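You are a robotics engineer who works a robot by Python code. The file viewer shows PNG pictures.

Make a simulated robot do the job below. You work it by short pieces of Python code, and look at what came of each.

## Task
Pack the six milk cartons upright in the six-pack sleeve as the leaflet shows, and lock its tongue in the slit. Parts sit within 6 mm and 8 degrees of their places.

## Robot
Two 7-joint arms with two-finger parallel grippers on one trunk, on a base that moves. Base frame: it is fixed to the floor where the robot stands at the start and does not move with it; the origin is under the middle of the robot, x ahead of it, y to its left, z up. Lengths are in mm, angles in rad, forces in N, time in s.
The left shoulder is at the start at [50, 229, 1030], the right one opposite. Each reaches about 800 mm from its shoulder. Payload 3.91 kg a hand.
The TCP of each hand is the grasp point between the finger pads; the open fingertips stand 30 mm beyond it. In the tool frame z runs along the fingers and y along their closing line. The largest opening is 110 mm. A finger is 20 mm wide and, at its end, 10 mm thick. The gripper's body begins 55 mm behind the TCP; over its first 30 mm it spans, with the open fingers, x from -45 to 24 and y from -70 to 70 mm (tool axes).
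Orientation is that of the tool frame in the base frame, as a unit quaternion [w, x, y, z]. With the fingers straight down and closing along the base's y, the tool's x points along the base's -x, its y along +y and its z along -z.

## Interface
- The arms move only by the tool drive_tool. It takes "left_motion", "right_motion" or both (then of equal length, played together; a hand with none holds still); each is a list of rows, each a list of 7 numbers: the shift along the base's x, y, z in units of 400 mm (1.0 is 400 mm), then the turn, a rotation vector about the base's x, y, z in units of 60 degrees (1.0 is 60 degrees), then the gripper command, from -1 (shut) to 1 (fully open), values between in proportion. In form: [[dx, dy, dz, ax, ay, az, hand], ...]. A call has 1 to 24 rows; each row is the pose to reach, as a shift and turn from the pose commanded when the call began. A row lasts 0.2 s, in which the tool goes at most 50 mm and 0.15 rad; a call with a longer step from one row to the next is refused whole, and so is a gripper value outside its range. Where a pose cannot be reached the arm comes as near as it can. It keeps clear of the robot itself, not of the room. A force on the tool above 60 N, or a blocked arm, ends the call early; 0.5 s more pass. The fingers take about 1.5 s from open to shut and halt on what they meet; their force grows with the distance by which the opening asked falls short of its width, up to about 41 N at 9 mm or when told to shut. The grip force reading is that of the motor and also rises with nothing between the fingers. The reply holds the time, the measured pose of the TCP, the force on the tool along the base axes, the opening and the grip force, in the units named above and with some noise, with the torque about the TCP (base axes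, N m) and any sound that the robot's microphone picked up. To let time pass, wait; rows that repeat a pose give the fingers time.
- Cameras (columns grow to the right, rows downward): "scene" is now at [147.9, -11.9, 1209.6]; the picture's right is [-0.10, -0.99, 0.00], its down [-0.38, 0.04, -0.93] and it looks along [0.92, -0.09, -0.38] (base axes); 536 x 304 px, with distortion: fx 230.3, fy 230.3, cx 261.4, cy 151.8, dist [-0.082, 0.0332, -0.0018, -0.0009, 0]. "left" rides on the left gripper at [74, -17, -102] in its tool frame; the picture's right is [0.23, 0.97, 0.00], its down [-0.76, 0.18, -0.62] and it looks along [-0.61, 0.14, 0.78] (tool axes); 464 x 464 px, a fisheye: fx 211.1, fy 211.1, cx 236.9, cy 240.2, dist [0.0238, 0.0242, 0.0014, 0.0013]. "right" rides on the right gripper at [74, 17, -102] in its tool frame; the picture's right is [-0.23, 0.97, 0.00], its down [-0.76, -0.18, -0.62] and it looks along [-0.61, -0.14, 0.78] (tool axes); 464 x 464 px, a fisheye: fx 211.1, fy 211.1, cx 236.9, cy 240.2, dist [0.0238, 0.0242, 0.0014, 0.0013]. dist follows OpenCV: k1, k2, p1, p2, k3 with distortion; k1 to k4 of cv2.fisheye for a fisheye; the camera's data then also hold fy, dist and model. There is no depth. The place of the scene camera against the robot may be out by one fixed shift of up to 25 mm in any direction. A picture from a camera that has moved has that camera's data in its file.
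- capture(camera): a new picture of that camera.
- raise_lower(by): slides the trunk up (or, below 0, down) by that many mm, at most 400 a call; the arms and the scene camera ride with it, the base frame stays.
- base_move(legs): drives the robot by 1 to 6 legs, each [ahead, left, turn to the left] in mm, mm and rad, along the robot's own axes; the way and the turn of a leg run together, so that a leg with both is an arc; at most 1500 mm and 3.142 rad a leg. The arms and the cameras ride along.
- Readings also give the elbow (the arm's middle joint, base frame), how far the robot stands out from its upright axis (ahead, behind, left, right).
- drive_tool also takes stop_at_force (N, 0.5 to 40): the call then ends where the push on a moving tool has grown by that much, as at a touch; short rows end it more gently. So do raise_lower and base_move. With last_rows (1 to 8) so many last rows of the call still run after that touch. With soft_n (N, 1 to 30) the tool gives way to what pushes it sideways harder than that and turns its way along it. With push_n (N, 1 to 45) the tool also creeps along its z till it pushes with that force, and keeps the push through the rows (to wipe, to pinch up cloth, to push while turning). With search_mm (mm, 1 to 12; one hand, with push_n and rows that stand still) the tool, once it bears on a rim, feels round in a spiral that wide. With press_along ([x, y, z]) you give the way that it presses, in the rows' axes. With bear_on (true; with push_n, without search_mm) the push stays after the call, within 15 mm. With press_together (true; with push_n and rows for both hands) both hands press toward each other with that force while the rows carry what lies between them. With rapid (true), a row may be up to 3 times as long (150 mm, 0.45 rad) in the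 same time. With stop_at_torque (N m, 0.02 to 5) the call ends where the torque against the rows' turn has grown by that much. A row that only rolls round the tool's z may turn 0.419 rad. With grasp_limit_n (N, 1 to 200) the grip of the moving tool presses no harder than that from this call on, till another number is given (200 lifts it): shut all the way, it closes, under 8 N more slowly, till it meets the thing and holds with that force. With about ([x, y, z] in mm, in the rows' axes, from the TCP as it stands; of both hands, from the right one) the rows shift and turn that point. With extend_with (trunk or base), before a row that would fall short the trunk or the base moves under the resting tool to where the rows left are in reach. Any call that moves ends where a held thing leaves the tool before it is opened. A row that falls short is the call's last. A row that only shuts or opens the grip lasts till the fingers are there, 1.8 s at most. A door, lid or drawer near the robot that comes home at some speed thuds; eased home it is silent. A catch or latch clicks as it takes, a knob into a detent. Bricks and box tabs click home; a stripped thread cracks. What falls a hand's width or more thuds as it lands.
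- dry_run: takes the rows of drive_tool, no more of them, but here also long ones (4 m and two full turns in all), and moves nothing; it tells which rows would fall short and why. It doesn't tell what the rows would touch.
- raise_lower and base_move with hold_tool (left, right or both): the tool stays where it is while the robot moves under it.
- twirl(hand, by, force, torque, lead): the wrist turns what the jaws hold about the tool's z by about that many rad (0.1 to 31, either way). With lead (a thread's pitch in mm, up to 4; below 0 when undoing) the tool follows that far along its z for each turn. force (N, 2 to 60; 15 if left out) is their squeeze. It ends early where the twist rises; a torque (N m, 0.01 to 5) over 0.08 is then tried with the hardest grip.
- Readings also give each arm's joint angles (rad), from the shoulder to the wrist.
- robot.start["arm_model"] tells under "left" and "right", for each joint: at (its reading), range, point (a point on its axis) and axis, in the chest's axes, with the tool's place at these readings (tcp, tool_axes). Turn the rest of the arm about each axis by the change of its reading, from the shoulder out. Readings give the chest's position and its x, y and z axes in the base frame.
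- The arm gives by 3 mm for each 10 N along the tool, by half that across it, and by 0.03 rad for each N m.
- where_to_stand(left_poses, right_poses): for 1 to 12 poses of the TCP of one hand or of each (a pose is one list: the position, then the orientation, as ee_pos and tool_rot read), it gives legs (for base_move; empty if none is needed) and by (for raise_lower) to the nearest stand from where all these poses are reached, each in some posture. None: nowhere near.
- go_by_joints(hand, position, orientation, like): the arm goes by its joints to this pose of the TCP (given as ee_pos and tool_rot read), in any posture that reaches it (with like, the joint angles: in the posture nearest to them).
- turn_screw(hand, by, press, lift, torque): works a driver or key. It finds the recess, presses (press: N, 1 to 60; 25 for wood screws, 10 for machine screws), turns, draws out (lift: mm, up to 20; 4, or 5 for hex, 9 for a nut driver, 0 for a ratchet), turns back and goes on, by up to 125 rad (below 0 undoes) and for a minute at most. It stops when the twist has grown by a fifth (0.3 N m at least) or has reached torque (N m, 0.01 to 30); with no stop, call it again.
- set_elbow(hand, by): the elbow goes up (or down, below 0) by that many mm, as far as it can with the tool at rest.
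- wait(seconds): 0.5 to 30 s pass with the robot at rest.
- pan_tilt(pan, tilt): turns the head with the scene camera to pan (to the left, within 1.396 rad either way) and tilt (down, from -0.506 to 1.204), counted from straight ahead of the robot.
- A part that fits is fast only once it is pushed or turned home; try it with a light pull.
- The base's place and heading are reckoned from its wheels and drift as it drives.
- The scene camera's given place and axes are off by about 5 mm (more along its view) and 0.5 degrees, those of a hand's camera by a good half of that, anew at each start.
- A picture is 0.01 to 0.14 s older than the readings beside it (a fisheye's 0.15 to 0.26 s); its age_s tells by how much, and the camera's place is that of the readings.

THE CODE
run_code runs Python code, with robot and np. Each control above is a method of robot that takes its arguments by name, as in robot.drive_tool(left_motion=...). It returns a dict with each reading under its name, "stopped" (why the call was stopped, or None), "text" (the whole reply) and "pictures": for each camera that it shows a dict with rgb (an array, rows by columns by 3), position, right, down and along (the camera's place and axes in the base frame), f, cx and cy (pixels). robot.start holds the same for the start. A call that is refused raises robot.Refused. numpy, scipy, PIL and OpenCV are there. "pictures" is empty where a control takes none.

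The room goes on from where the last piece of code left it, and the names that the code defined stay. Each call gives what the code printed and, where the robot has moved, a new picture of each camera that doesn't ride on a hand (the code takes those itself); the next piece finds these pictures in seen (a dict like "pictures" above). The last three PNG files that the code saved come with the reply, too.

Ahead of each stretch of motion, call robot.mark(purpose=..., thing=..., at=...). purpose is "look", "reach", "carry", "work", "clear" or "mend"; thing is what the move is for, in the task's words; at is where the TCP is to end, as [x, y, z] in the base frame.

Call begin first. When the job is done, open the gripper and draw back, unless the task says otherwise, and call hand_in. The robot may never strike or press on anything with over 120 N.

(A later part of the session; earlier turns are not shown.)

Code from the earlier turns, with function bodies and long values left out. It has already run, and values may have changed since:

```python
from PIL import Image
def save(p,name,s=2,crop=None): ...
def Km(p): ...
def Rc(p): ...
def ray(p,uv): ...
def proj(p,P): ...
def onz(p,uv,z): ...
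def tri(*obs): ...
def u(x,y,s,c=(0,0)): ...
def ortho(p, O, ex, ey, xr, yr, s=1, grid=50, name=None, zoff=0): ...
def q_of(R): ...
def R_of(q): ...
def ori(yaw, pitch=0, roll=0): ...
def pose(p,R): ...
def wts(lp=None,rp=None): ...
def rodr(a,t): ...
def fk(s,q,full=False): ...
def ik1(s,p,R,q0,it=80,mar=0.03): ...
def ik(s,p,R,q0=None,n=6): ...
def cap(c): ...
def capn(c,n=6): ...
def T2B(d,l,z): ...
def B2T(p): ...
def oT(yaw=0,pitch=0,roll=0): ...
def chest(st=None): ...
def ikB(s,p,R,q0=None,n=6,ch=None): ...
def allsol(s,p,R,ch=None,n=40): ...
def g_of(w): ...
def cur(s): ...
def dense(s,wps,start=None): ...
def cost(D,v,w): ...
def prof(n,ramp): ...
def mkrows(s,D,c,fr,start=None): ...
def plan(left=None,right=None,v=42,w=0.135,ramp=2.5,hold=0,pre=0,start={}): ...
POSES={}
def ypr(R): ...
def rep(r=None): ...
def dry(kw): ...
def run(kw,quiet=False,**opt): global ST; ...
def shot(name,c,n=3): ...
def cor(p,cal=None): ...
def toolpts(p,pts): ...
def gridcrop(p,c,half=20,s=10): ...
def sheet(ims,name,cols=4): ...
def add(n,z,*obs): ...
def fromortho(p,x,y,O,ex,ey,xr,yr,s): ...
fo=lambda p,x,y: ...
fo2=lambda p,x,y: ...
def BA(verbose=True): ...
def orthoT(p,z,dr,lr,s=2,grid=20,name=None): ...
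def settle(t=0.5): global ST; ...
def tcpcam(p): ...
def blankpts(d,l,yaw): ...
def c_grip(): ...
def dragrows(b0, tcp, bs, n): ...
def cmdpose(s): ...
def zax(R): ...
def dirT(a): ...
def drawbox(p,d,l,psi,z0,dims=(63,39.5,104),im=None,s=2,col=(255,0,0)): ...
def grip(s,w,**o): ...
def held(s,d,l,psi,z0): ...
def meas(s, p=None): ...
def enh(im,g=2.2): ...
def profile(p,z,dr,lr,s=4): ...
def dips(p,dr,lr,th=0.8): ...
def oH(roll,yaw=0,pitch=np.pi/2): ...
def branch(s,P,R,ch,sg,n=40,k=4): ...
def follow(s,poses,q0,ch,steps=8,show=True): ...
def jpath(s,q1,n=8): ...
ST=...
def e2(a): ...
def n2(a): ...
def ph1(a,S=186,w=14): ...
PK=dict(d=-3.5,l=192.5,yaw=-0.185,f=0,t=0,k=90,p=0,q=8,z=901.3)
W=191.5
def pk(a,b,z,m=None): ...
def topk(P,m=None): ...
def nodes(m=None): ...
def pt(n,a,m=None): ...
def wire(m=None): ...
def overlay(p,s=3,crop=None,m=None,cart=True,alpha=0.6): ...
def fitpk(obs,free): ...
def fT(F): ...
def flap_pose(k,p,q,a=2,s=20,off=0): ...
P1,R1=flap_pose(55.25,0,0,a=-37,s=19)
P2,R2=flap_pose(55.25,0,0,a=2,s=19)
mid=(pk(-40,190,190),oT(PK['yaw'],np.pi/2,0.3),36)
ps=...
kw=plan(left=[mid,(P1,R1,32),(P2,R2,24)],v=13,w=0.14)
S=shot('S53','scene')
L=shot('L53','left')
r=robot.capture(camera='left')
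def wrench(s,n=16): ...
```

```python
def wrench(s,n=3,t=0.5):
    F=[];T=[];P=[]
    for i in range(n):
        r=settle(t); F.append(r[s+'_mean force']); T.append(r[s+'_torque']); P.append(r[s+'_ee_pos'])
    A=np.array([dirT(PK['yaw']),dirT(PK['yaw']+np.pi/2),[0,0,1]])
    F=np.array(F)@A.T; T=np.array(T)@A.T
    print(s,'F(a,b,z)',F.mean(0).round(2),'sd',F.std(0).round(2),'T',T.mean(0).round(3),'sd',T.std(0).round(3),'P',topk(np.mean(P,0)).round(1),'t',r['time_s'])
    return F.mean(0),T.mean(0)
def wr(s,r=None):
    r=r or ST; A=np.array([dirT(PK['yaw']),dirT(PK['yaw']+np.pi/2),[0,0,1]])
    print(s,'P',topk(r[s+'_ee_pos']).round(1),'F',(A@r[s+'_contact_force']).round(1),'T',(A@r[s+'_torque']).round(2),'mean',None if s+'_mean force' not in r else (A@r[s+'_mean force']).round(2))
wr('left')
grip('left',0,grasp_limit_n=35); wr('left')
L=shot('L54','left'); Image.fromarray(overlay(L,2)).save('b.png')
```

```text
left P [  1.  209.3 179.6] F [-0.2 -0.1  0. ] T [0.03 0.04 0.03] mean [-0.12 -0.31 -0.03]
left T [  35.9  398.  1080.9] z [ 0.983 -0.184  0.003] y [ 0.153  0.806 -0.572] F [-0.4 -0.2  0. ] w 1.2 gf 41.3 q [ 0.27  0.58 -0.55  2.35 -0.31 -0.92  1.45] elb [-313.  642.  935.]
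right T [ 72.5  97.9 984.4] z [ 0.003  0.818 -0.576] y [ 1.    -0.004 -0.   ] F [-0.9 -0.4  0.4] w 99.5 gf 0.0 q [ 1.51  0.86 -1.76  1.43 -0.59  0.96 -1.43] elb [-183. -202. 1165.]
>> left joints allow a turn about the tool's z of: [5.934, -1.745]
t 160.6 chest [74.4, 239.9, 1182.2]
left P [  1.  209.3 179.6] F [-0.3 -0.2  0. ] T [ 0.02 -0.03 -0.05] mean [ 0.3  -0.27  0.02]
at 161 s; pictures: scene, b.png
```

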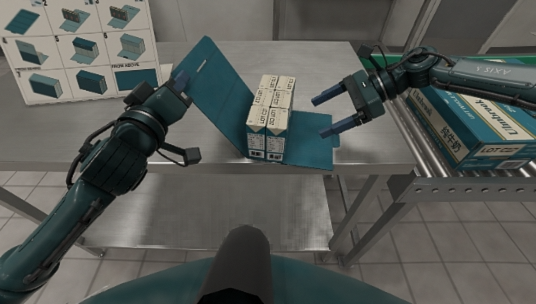

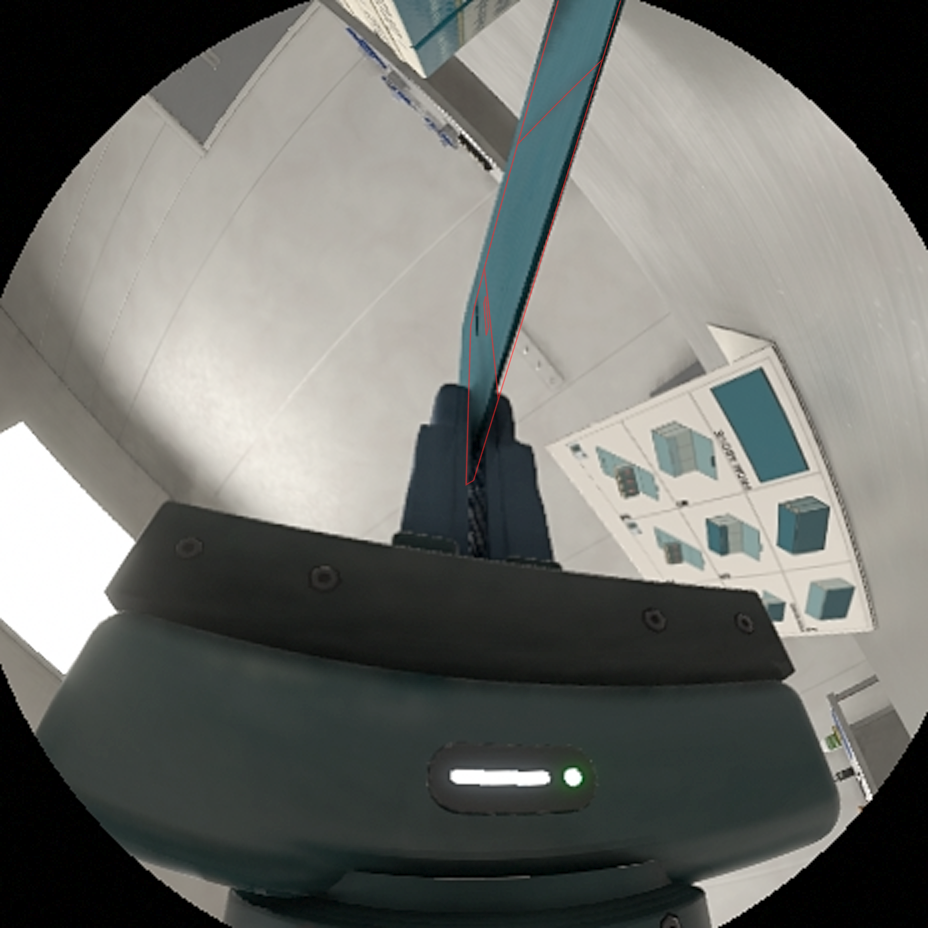

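```python
def fp(k,p,q,a=1.0,s=20.3): return flap_pose(k,p,q,a=a,s=s)
path=[(55.2,6,4),(55.1,12,12),(55.1,17,25),(55.3,20,42),(55.5,22,62)]
kw=plan(left=[(*fp(*x),0) for x in path],v=12,w=0.12,hold=0)
dry(kw)
robot.mark(purpose='work',thing='flap of the sleeve',at=[float(x) for x in fp(56,22,118)[0]])
run(kw); wr('left')
F,T=wrench('left',3)
PK.update(k=55.5,p=22,q=62)
S=shot('S55','scene'); L=shot('L55','left')
Image.fromarray(overlay(S,5,(110,10,360,190))).save('a.png'); Image.fromarray(overlay(L,2)).save('b.png')
```

```text
dry 15 rows: every row is in reach
left T [  25.6  342.5 1091.6] z [ 0.981 -0.193  0.003] y [0.123 0.638 0.76 ] F [0.6 0.3 3. ] w 0.9 gf 41.4 q [ 0.74  0.69 -1.09  2.35 -0.42 -1.24  0.36] elb [-222.  660. 1003.]
right T [ 72.4  97.9 984.5] z [ 0.003  0.818 -0.576] y [ 1.    -0.004 -0.   ] F [ 0.2  0.2 -0.3] w 99.5 gf 0.0 q [ 1.52  0.86 -1.76  1.43 -0.59  0.96 -1.43] elb [-183. -202. 1165.]
>> left joints allow a turn about the tool's z of: [4.538, -2.618]
t 164.0 chest [74.5, 239.1, 1181.4]
left P [  1.  152.8 190.3] F [0.6 0.4 3. ] T [-0.07 -0.2  -0.21] mean None
left F(a,b,z) [0.49 0.73 3.08] sd [0.27 0.09 0.25] T [-0.037 -0.183 -0.237] sd [0.017 0.016 0.005] P [  1.  152.9 190.2] t 165.5
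at 166 s; pictures: scene, a.png, b.png
```

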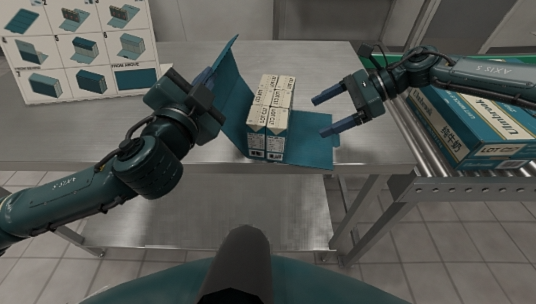

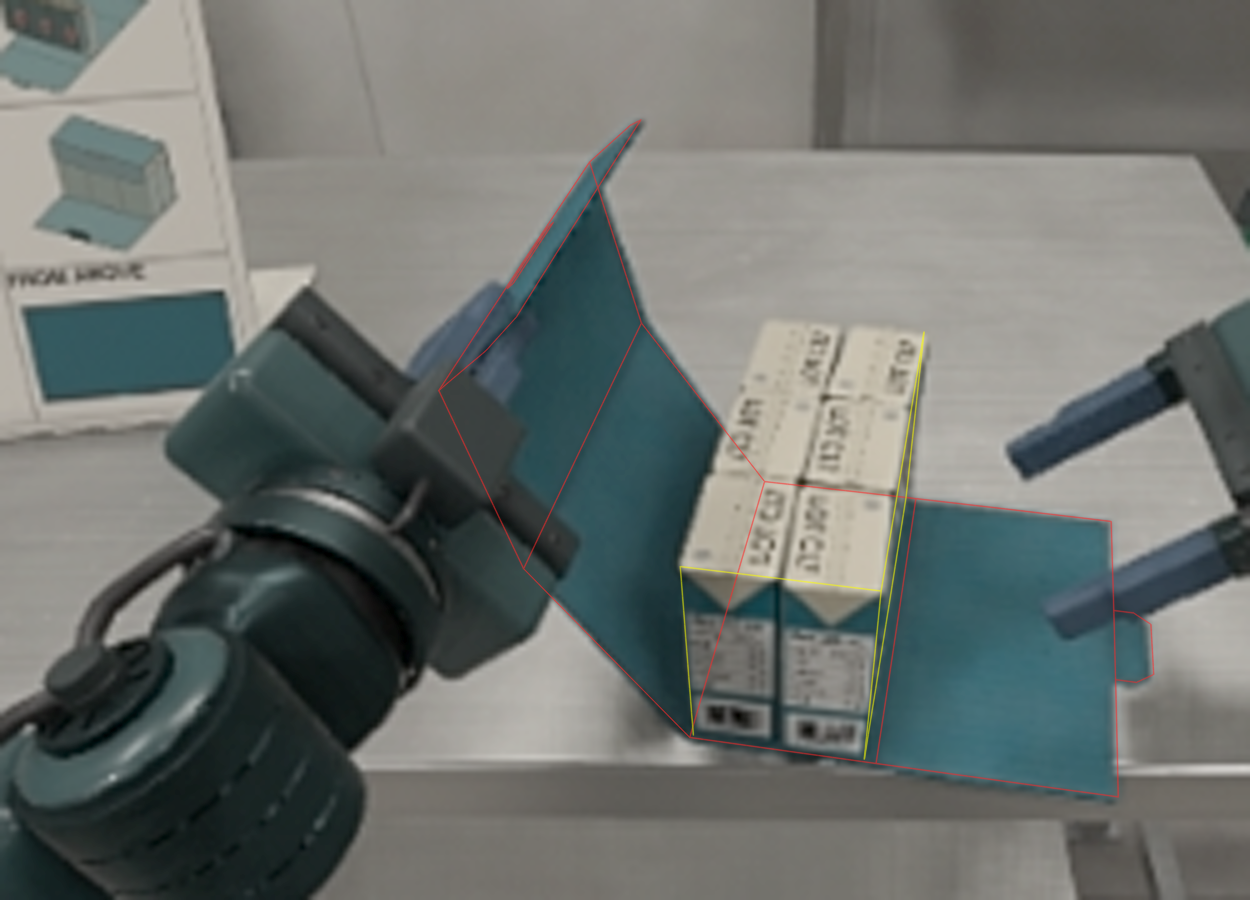

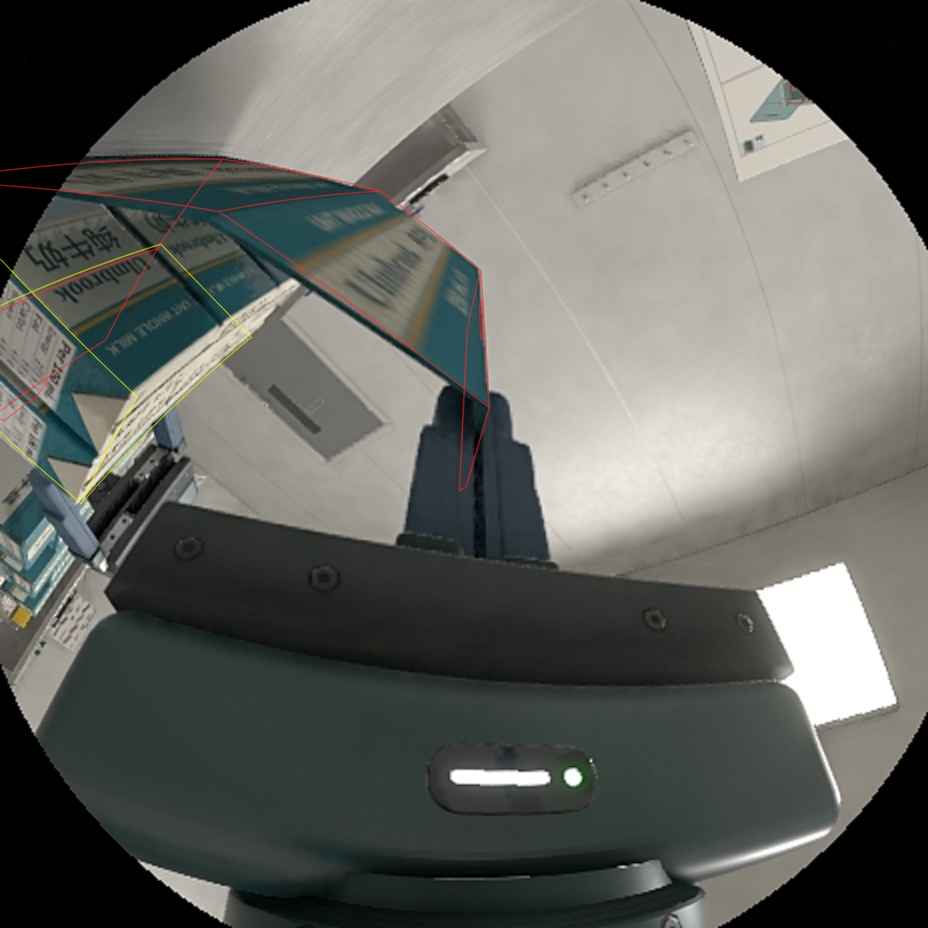

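```python
path=[(55.5,23,80),(55.7,24,100),(56,25,120)]
kw=plan(left=[(*fp(*x),0) for x in path],v=12,w=0.12,hold=2)
dry(kw)
run(kw); wr('left')
PK.update(k=56,p=25,q=120)
S=shot('S56','scene'); L=shot('L56','left')
Image.fromarray(overlay(S,5,(110,10,360,190))).save('a.png'); Image.fromarray(overlay(L,2)).save('b.png')
```

```text
dry 13 rows: every row is in reach
left T [  22.8  333.2 1071.1] z [ 0.982 -0.188 -0.005] y [-0.063 -0.351  0.934] F [-2.6  0.   1.7] w 0.9 gf 40.6 q [ 1.    0.72 -1.44  2.32 -0.45 -1.36 -0.47] elb [-189.  666. 1051.]
right T [ 72.2  98.  984.4] z [ 0.003  0.818 -0.576] y [ 1.    -0.004 -0.   ] F [-0.7  0.4  0.6] w 99.5 gf 0.1 q [ 1.52  0.86 -1.76  1.43 -0.59  0.96 -1.43] elb [-183. -200. 1168.]
>> left joints allow a turn about the tool's z of: [3.491, -3.84]
t 168.4 chest [74.3, 239.1, 1180.9]
left P [  0.  143.1 169.8] F [-2.6 -0.5  1.7] T [-0.1  -0.1  -0.24] mean [-1.53 -0.51  1.22]
at 168 s; pictures: scene, a.png, b.png
```

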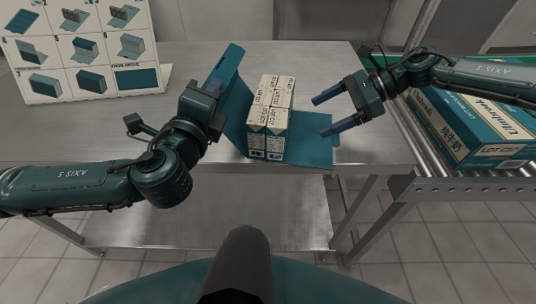

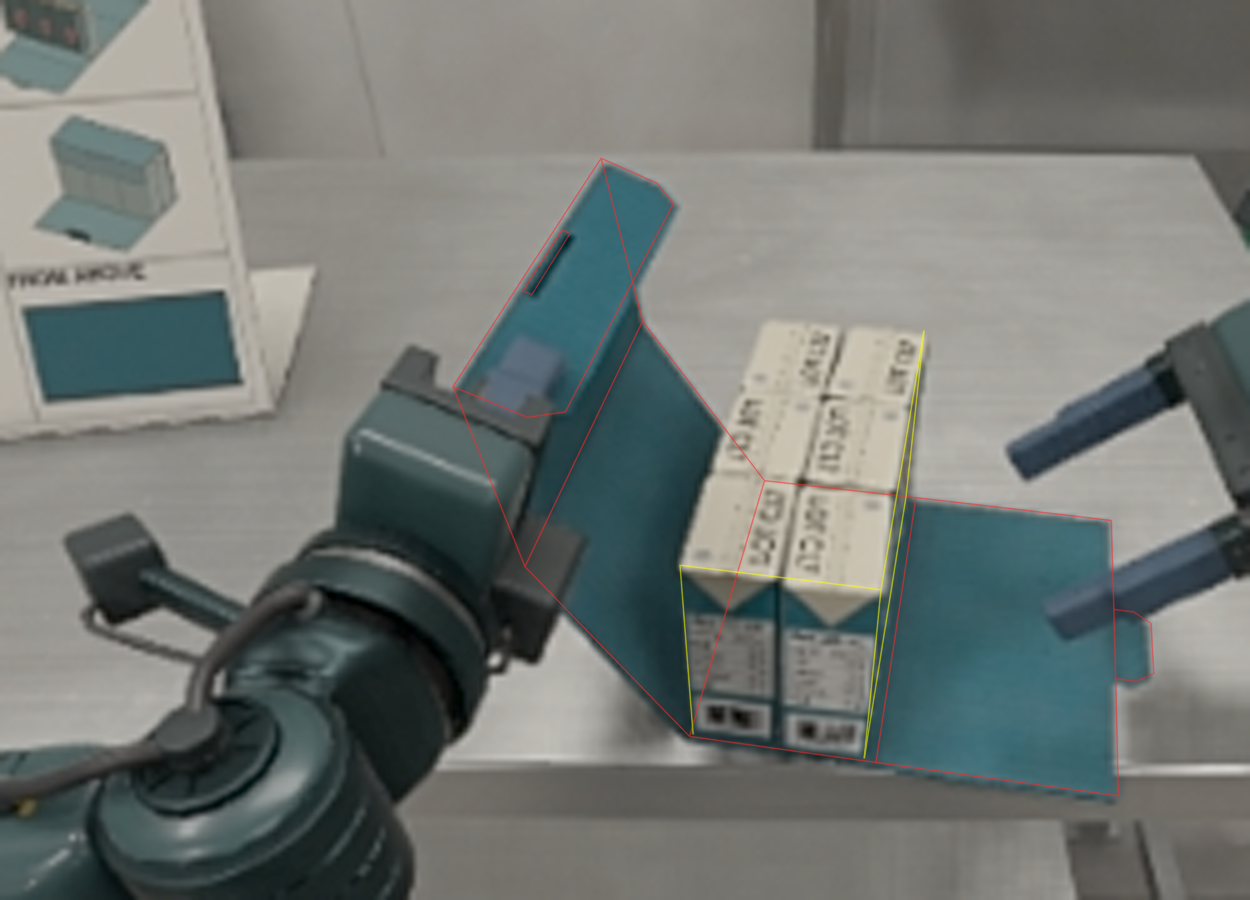

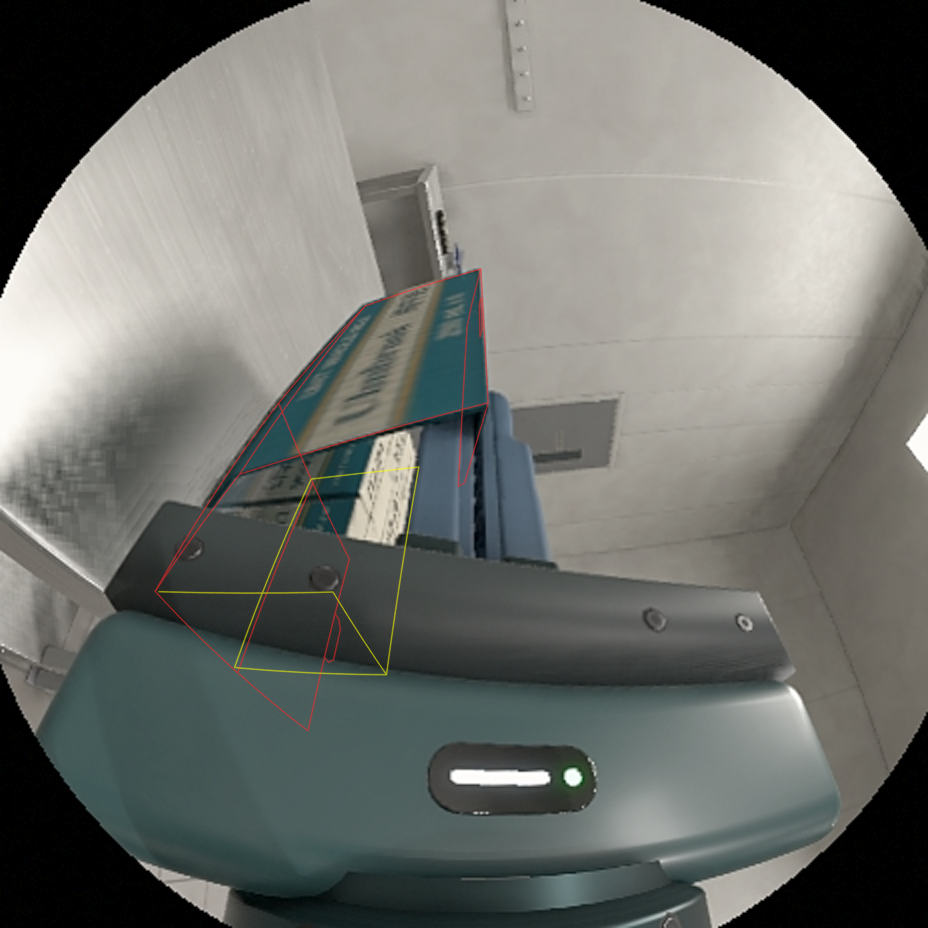

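```python
def cup(k,p,tau,w,uA=66,gap=0,a=10):
    th=np.radians(k+p); m=dict(PK,k=k,p=p); C2=nodes(m)['C2']; t=np.radians(tau)
    A=C2+uA*e2(th)-(0.75+gap)*n2(th); b=A-w/2*e2(th-t)-10*n2(th-t)
    return pk(a,b[0],b[1]), oT(PK['yaw'],np.pi/2,th-t), w
w1=(*flap_pose(55.7,20,105,a=0.5,s=20.3),0)
w2=(*flap_pose(55.4,15,92,a=0,s=20.3,off=-2),24)
w3=(*flap_pose(55.4,14,90,a=-34,s=20.3,off=-3),28)
Pc,Rc_,_=cup(55.3,10,-3,84,gap=12,a=-42)
w4=((w3[0]+Pc)/2+(pk(-6,0,0)-pk(0,0,0)),Rc_,55)
kw=plan(left=[w1,w2,w3,w4,(Pc,Rc_,84)],v=16,w=0.12)
dry(kw)
print([ (topk(P+30*R.apply([0,0,1])).round().tolist(),round(r[6],2)) for (P,R),r in zip(POSES['left'],kw['left_motion'])])
```

```text
dry 15 rows: every row is in reach
[([30.0, 144.0, 170.0], -1.0), ([30.0, 145.0, 172.0], -1.0), ([30.0, 148.0, 173.0], -1.0), ([31.0, 151.0, 175.0], -0.99), ([31.0, 153.0, 177.0], -0.84), ([30.0, 156.0, 179.0], -0.69), ([24.0, 161.0, 181.0], -0.54), ([8.0, 161.0, 182.0], -0.52), ([-6.0, 163.0, 181.0], -0.43), ([-11.0, 167.0, 167.0], -0.23), ([-13.0, 171.0, 151.0], -0.09), ([-14.0, 175.0, 136.0], 0.1), ([-14.0, 179.0, 121.0], 0.31), ([-13.0, 182.0, 110.0], 0.46), ([-12.0, 184.0, 105.0], 0.53)]
at 168 s; pictures: scene
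```

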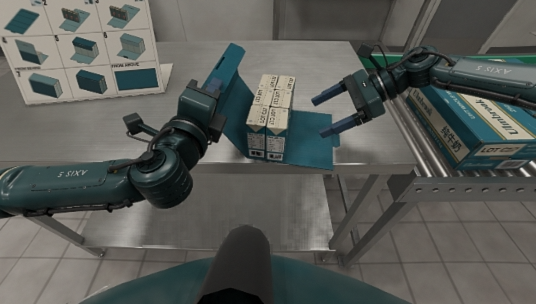

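```python
robot.mark(purpose='clear',thing='flap of the sleeve',at=[float(x) for x in w2[0]])
run(plan(left=[w1,w2],v=12,w=0.12),quiet=True); wr('left'); print(ST['left_width'])
if ST['left_width']>18:
    w3=(*flap_pose(55.4,14,90,a=-38,s=20.3,off=-3),28)
    w4=((w3[0]+Pc)/2+(pk(-4,0,0)-pk(0,0,0)),Rc_,55)
    robot.mark(purpose='reach',thing='top of the sleeve',at=[float(x) for x in cup(55.3,10,-3,84,gap=3)[0]])
    run(plan(left=[w3,w4,(Pc,Rc_,84)],v=16,w=0.12)); settle(0.5)
PK.update(k=55.3,p=10,q=80)
S=shot('S57','scene'); L=shot('L57','left')
Image.fromarray(overlay(S,5,(110,10,360,190))).save('a.png'); Image.fromarray(overlay(L,2)).save('b.png')
```

```text
left P [  0.4 159.9 180.2] F [-0.2 -0.8  0.7] T [-0.02 -0.   -0.01] mean None
24.0
left T [ -11.2  383.6 1006.3] z [ 0.984 -0.179 -0.002] y [0.068 0.365 0.929] F [ 1.  -0.5  0.2] w 84.5 gf 0.1 q [ 0.59  0.89 -1.29  2.34 -0.76 -1.18  0.35] elb [-281.  704. 1010.]
right T [ 72.5  97.9 984.4] z [ 0.003  0.818 -0.576] y [ 1.    -0.004 -0.   ] F [-0.2  0.5  0.5] w 99.5 gf 0.1 q [ 1.51  0.86 -1.76  1.43 -0.59  0.96 -1.43] elb [-183. -202. 1166.]
>> left joints allow a turn about the tool's z of: [4.014, -4.014]
t 173.2 chest [73.6, 238.1, 1184.0]
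at 174 s; pictures: scene, a.png, b.png
```

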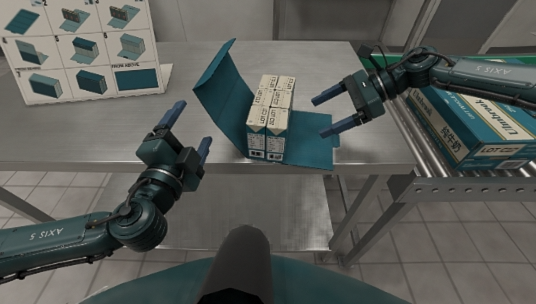

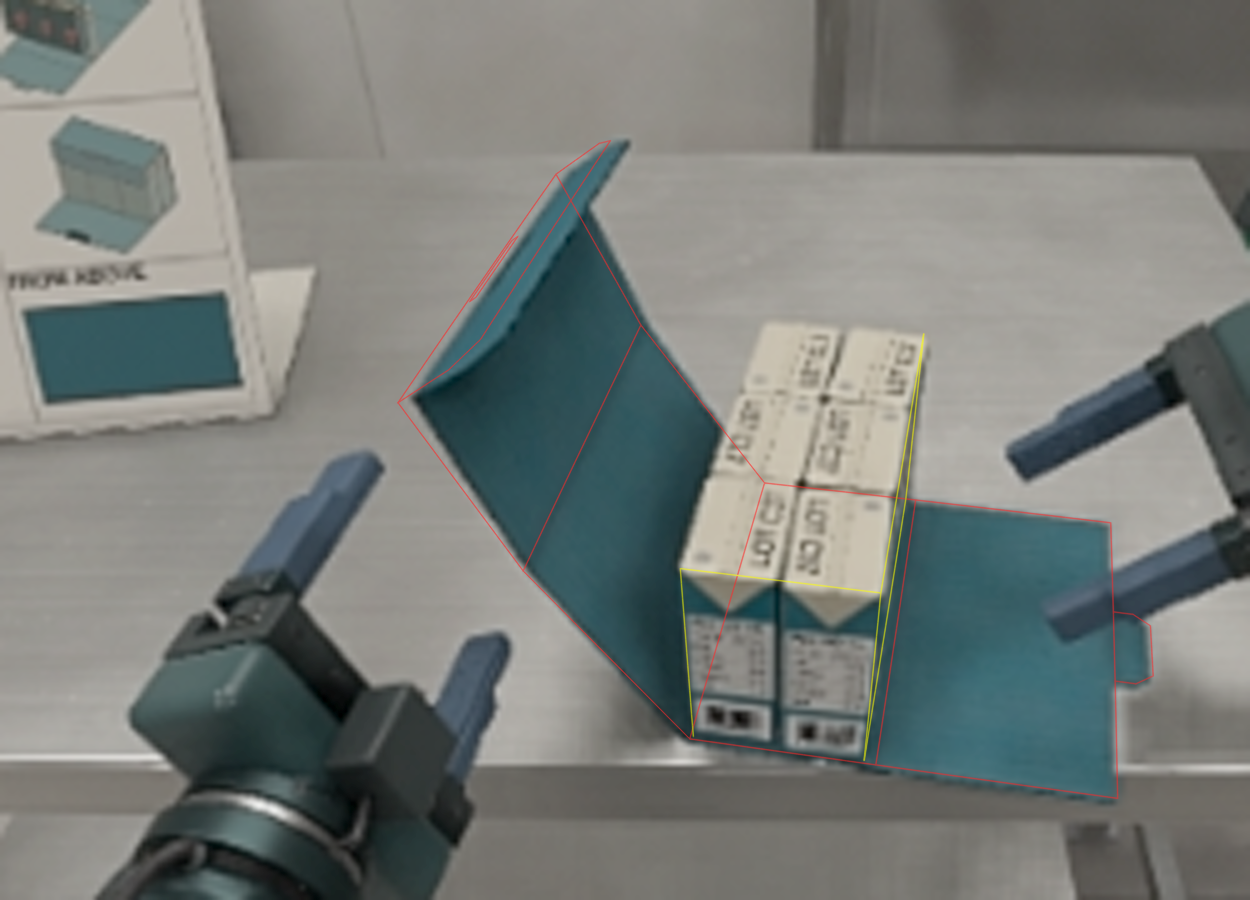

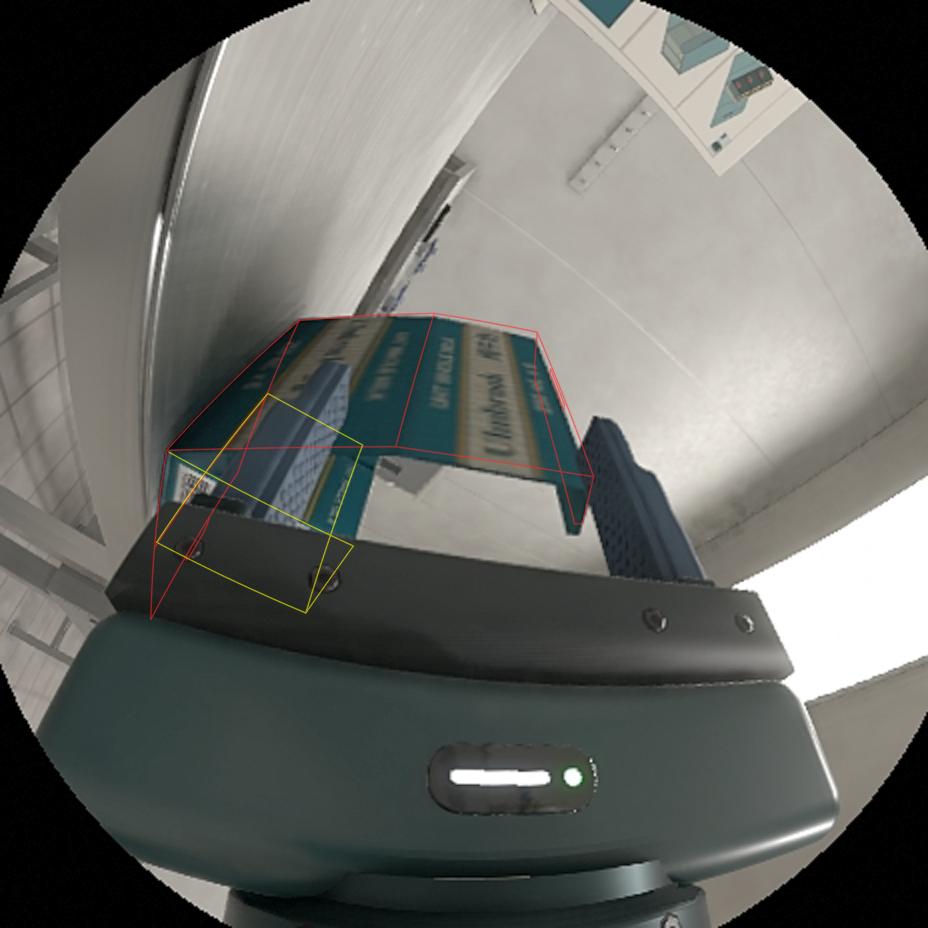

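```python
c=(110,10)
obs=[(S,'C3',0,u(412,398,5,c)),(S,'C2',0,u(526,568,5,c)),(S,'F2',W-11,u(628,145,5,c)),(L,'F2',11,u(574,534,2)),(L,'C3',W,u(538,339,2)),(L,'C2',W,u(434,316,2))]
fitpk(obs,['k','p','q'])
Image.fromarray(overlay(S,6,(170,25,300,170))).save('a.png'); Image.fromarray(overlay(L,5,(140,140,330,290))).save('b.png')
```

```text
{'d': -3.5, 'l': 192.5, 'yaw': -0.185, 'f': 0, 't': 0, 'k': 56.653, 'p': 11.305, 'q': 76.77, 'z': 901.3} 
res [-0.3 -0.3  0.3  0.1 -1.4 -2.3 -1.4 -0.7 -1.4  0.  -0.2  0.1]
at 174 s; pictures: a.png, b.png
```

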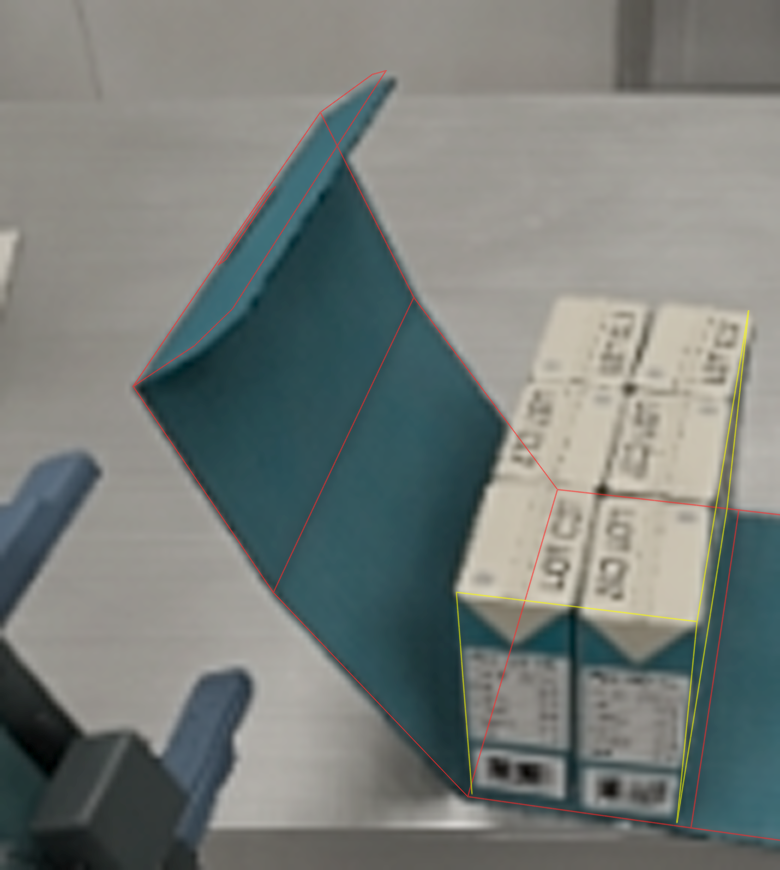

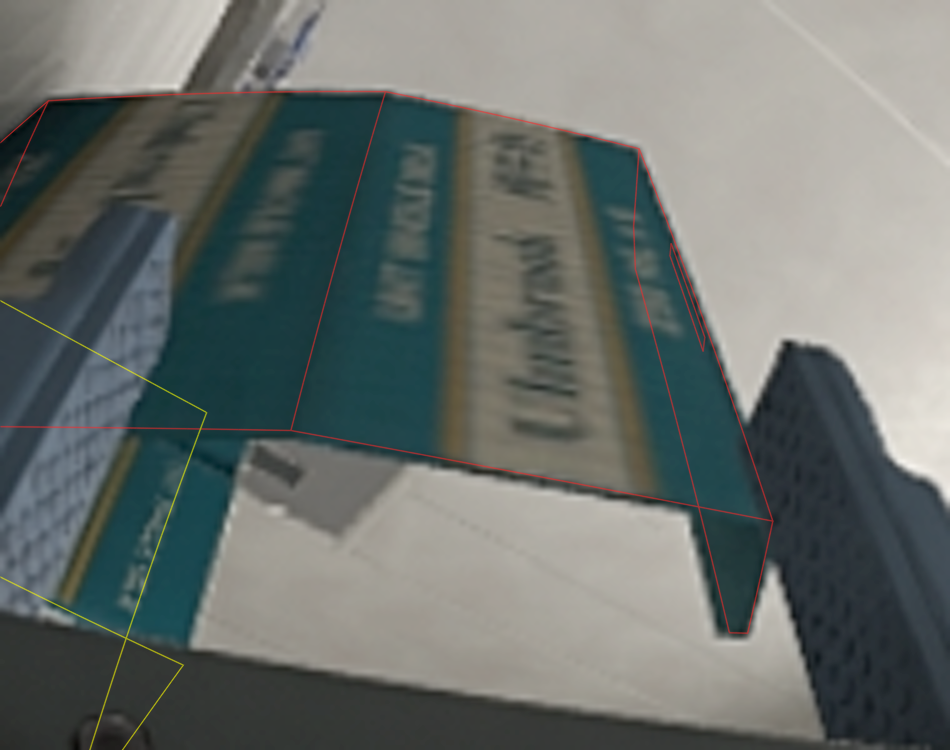

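```python
PK['q']=81
def Bclear(k,p,tau,w,uA=66):
    th=np.radians(k+p); m=dict(PK,k=k,p=p); N=nodes(m); t=np.radians(tau)
    A=N['C2']+uA*e2(th)-0.75*n2(th); c=e2(th-t); x=-n2(th-t); out=[]
    pts=[A-(w+i)*c+j*x for i in np.linspace(0,14,8) for j in np.linspace(0,20,11)]
    def sd(P):
        dw=-(P-N['C2'])@n2(np.radians(k))-0.75; dt=-(P-N['C2'])@n2(th)-0.75
        return max(dw,dt)
    return min(sd(P) for P in pts)
cp=[(62,13,-3,84),(75,15,-3,84),(88,17,-3,84),(90,26,-2,86),(90,36,1,90),(90,50,5,92),(90,64,9,90),(90,78,12,84),(90,89,12.5,76)]
for x in cp: print(x,round(Bclear(*x),1),topk(cup(*x)[0]).round(1))
kw=plan(left=[cup(56.6,11.3,-3,84,gap=11,a=-8),cup(56.6,11.3,-3,84,gap=4,a=9)]+[cup(*x) for x in cp[:5]],v=12,w=0.1)
dry(kw)
print([ (topk(P).round().tolist()) for (P,R),r in zip(POSES['left'],kw['left_motion'])])
```

```text
(62, 13, -3, 84) 8.3 [ 10.  158.1 120.6]
(75, 15, -3, 84) 8.8 [ 10.  128.3 134.2]
(88, 17, -3, 84) 9.4 [ 10.   96.1 140.5]
(90, 26, -2, 86) 11.4 [ 10.   86.8 139.9]
(90, 36, 1, 90) 12.7 [ 10.   81.8 136.2]
(90, 50, 5, 92) 14.2 [ 10.   75.5 131. ]
(90, 64, 9, 90) 14.0 [ 10.   69.6 125.5]
(90, 78, 12, 84) 11.6 [ 10.  64. 120.]
(90, 89, 12.5, 76) 7.2 [ 10.   59.3 116.3]
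dry 17 rows: every row is in reach
[[-39.0, 186.0, 106.0], [-31.0, 185.0, 106.0], [-19.0, 183.0, 107.0], [-8.0, 180.0, 109.0], [3.0, 177.0, 110.0], [10.0, 170.0, 113.0], [10.0, 160.0, 119.0], [10.0, 150.0, 125.0], [10.0, 140.0, 130.0], [10.0, 129.0, 134.0], [10.0, 117.0, 137.0], [10.0, 106.0, 139.0], [10.0, 96.0, 141.0], [10.0, 90.0, 140.0], [10.0, 86.0, 140.0], [10.0, 83.0, 137.0], [10.0, 82.0, 136.0]]
at 174 s; pictures: scene
```

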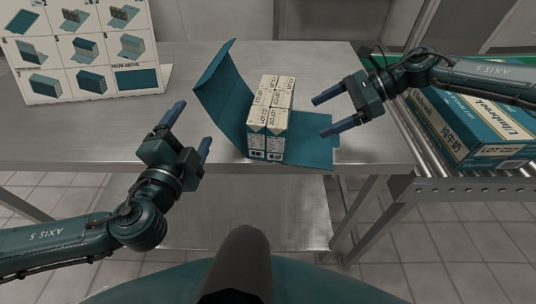

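```python
robot.mark(purpose='work',thing='top of the sleeve',at=[float(x) for x in cup(90,89,12.5,70)[0]])
run(kw); wr('left')
PK.update(k=90,p=36,q=81)
S=shot('S58','scene'); L=shot('L58','left'); Rr=shot('R58','right')
Image.fromarray(overlay(S,5,(150,10,400,190))).save('a.png'); Image.fromarray(overlay(L,2)).save('b.png'); Image.fromarray(overlay(Rr,2)).save('c.png')
```

```text
left T [  21.   269.6 1036.9] z [ 0.983 -0.186  0.001] y [-0.108 -0.568  0.816] F [0.1 0.2 1.7] w 89.9 gf 0.4 q [ 1.    0.48 -1.56  2.15 -0.56 -1.46 -0.67] elb [-159.  604. 1029.]
right T [ 72.3  98.  984.4] z [ 0.003  0.818 -0.576] y [ 1.    -0.004 -0.   ] F [-0.4 -0.4  0.1] w 99.5 gf 0.1 q [ 1.51  0.85 -1.76  1.43 -0.59  0.96 -1.43] elb [-183. -202. 1166.]
>> left joints allow a turn about the tool's z of: [3.491, -3.491]
t 177.6 chest [73.6, 238.2, 1184.3]
left P [  9.9  80.3 135.6] F [0.1 0.2 1.7] T [-0.14  0.05 -0.01] mean None
at 178 s; pictures: scene, a.png, b.png, c.png
```

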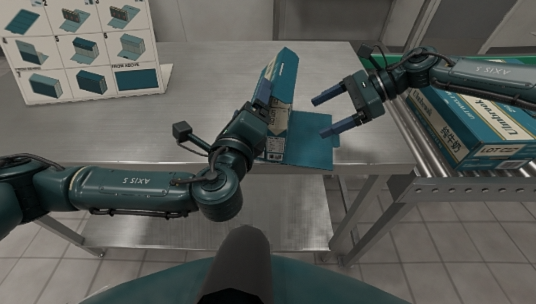

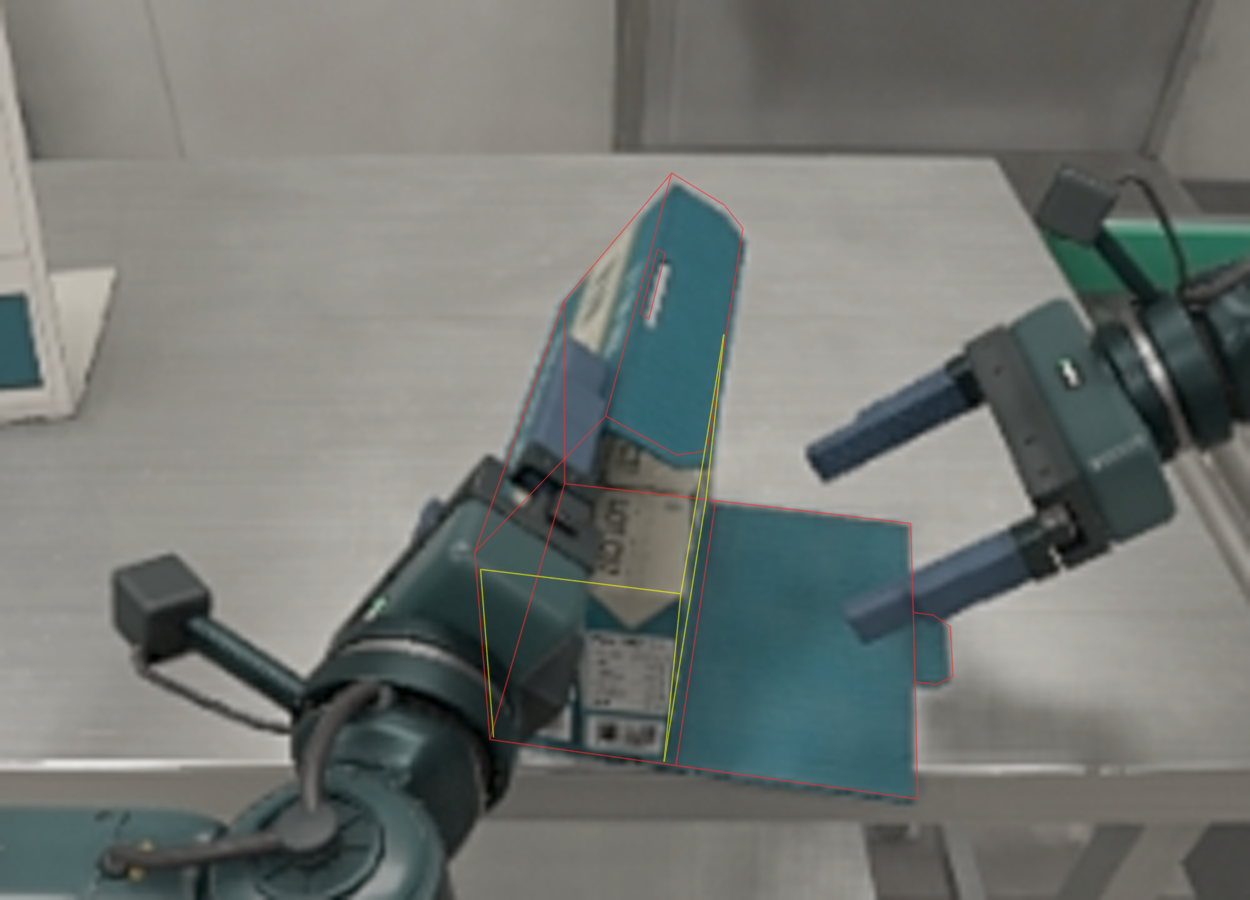

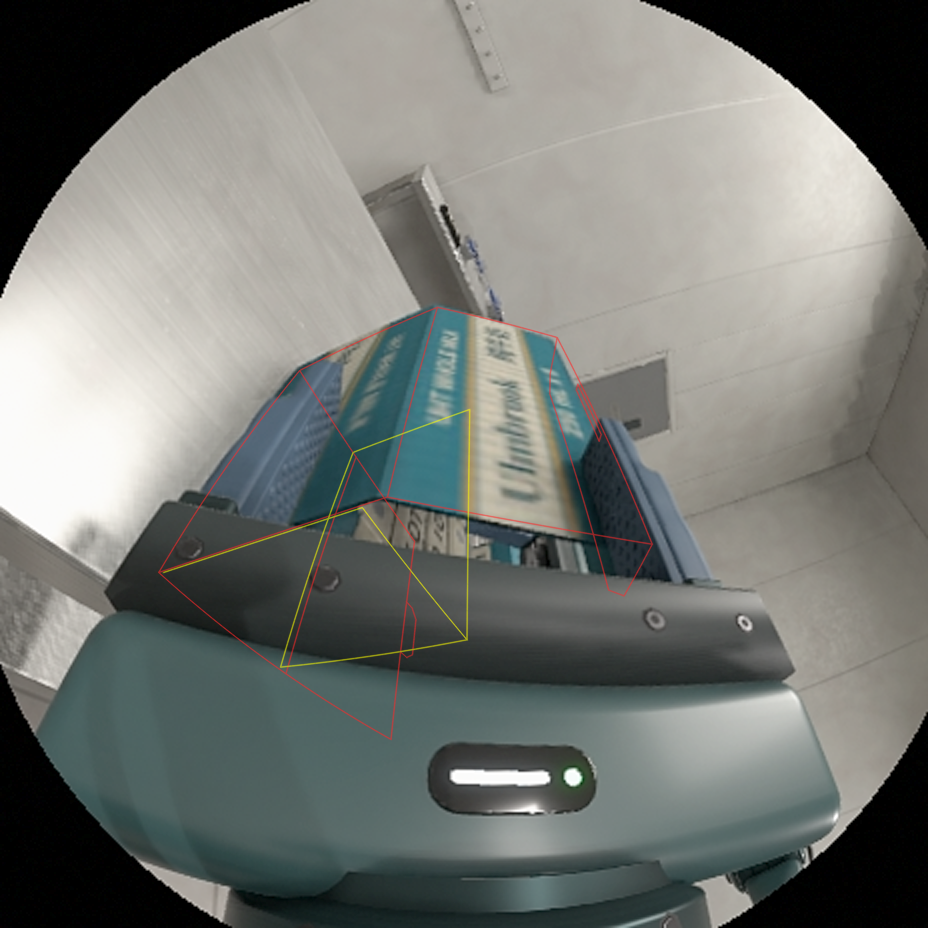

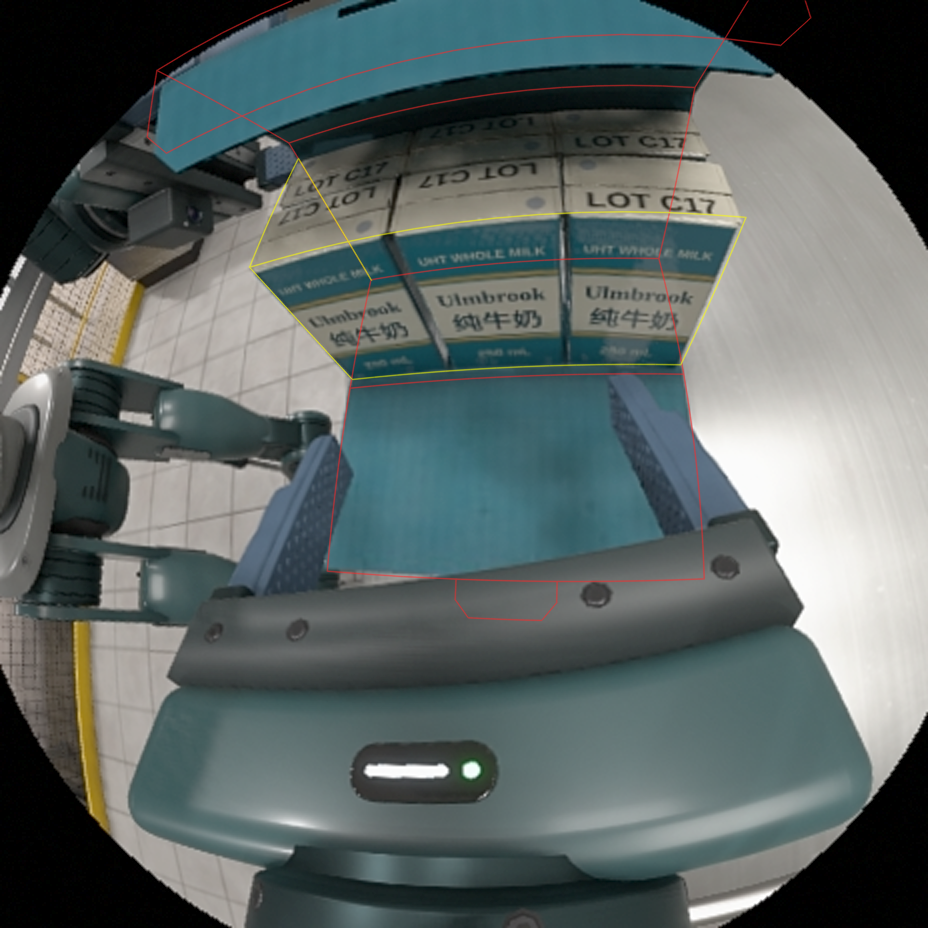

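```python
settle(0.5); wr('left')
S=shot('S59','scene'); L=shot('L59','left'); Rr=shot('R59','right')
c=(150,10)
obs=[(S,'C3',W,u(676,183,5,c)),(S,'F2',W-11,u(745,241,5,c)),(S,'F2',11,u(703,465,5,c)),(L,'C3',W,u(555,341,2)),(L,'C2',W,u(436,306,2)),(L,'C2',0,u(382,497,2)),(Rr,'F2',11,u(177,171,2))]
fitpk(obs,['k','p','q'])
Image.fromarray(overlay(S,7,(220,30,340,170))).save('a.png'); Image.fromarray(overlay(L,5,(140,140,350,310))).save('b.png'); Image.fromarray(overlay(Rr,3,(50,0,420,200))).save('c.png')
P,R=meas('left',L); P2,_=cur('left'); N=nodes(); th=np.radians(PK['k']+PK['p'])
for PP in (P,P2):
  for y in (45,55,59):
    e=topk(PP+R.apply([-10,y,0]))[1:]; print(y,'u %.1f n %.1f'%((e-N['C2'])@e2(th),-(e-N['C2'])@n2(th)))
```

```text
left P [  9.9  80.3 135.5] F [0.4 0.5 1.5] T [-0.1   0.01  0.  ] mean [0.45 0.56 1.72]
{'d': -3.5, 'l': 192.5, 'yaw': -0.185, 'f': 0, 't': 0, 'k': 89.592, 'p': 39.752, 'q': 83.635, 'z': 901.3} 
res [ 0.3 -0.7 -0.4  0.2  1.   0.2 -0.5  0.7  0.4 -0.2  1.9 -1.4  0.3 -0.6]
45 u 66.7 n 2.7
55 u 76.6 n 3.5
59 u 80.6 n 3.8
45 u 66.8 n 2.3
55 u 76.8 n 3.0
59 u 80.7 n 3.3
at 178 s; pictures: scene, a.png, b.png, c.png
```

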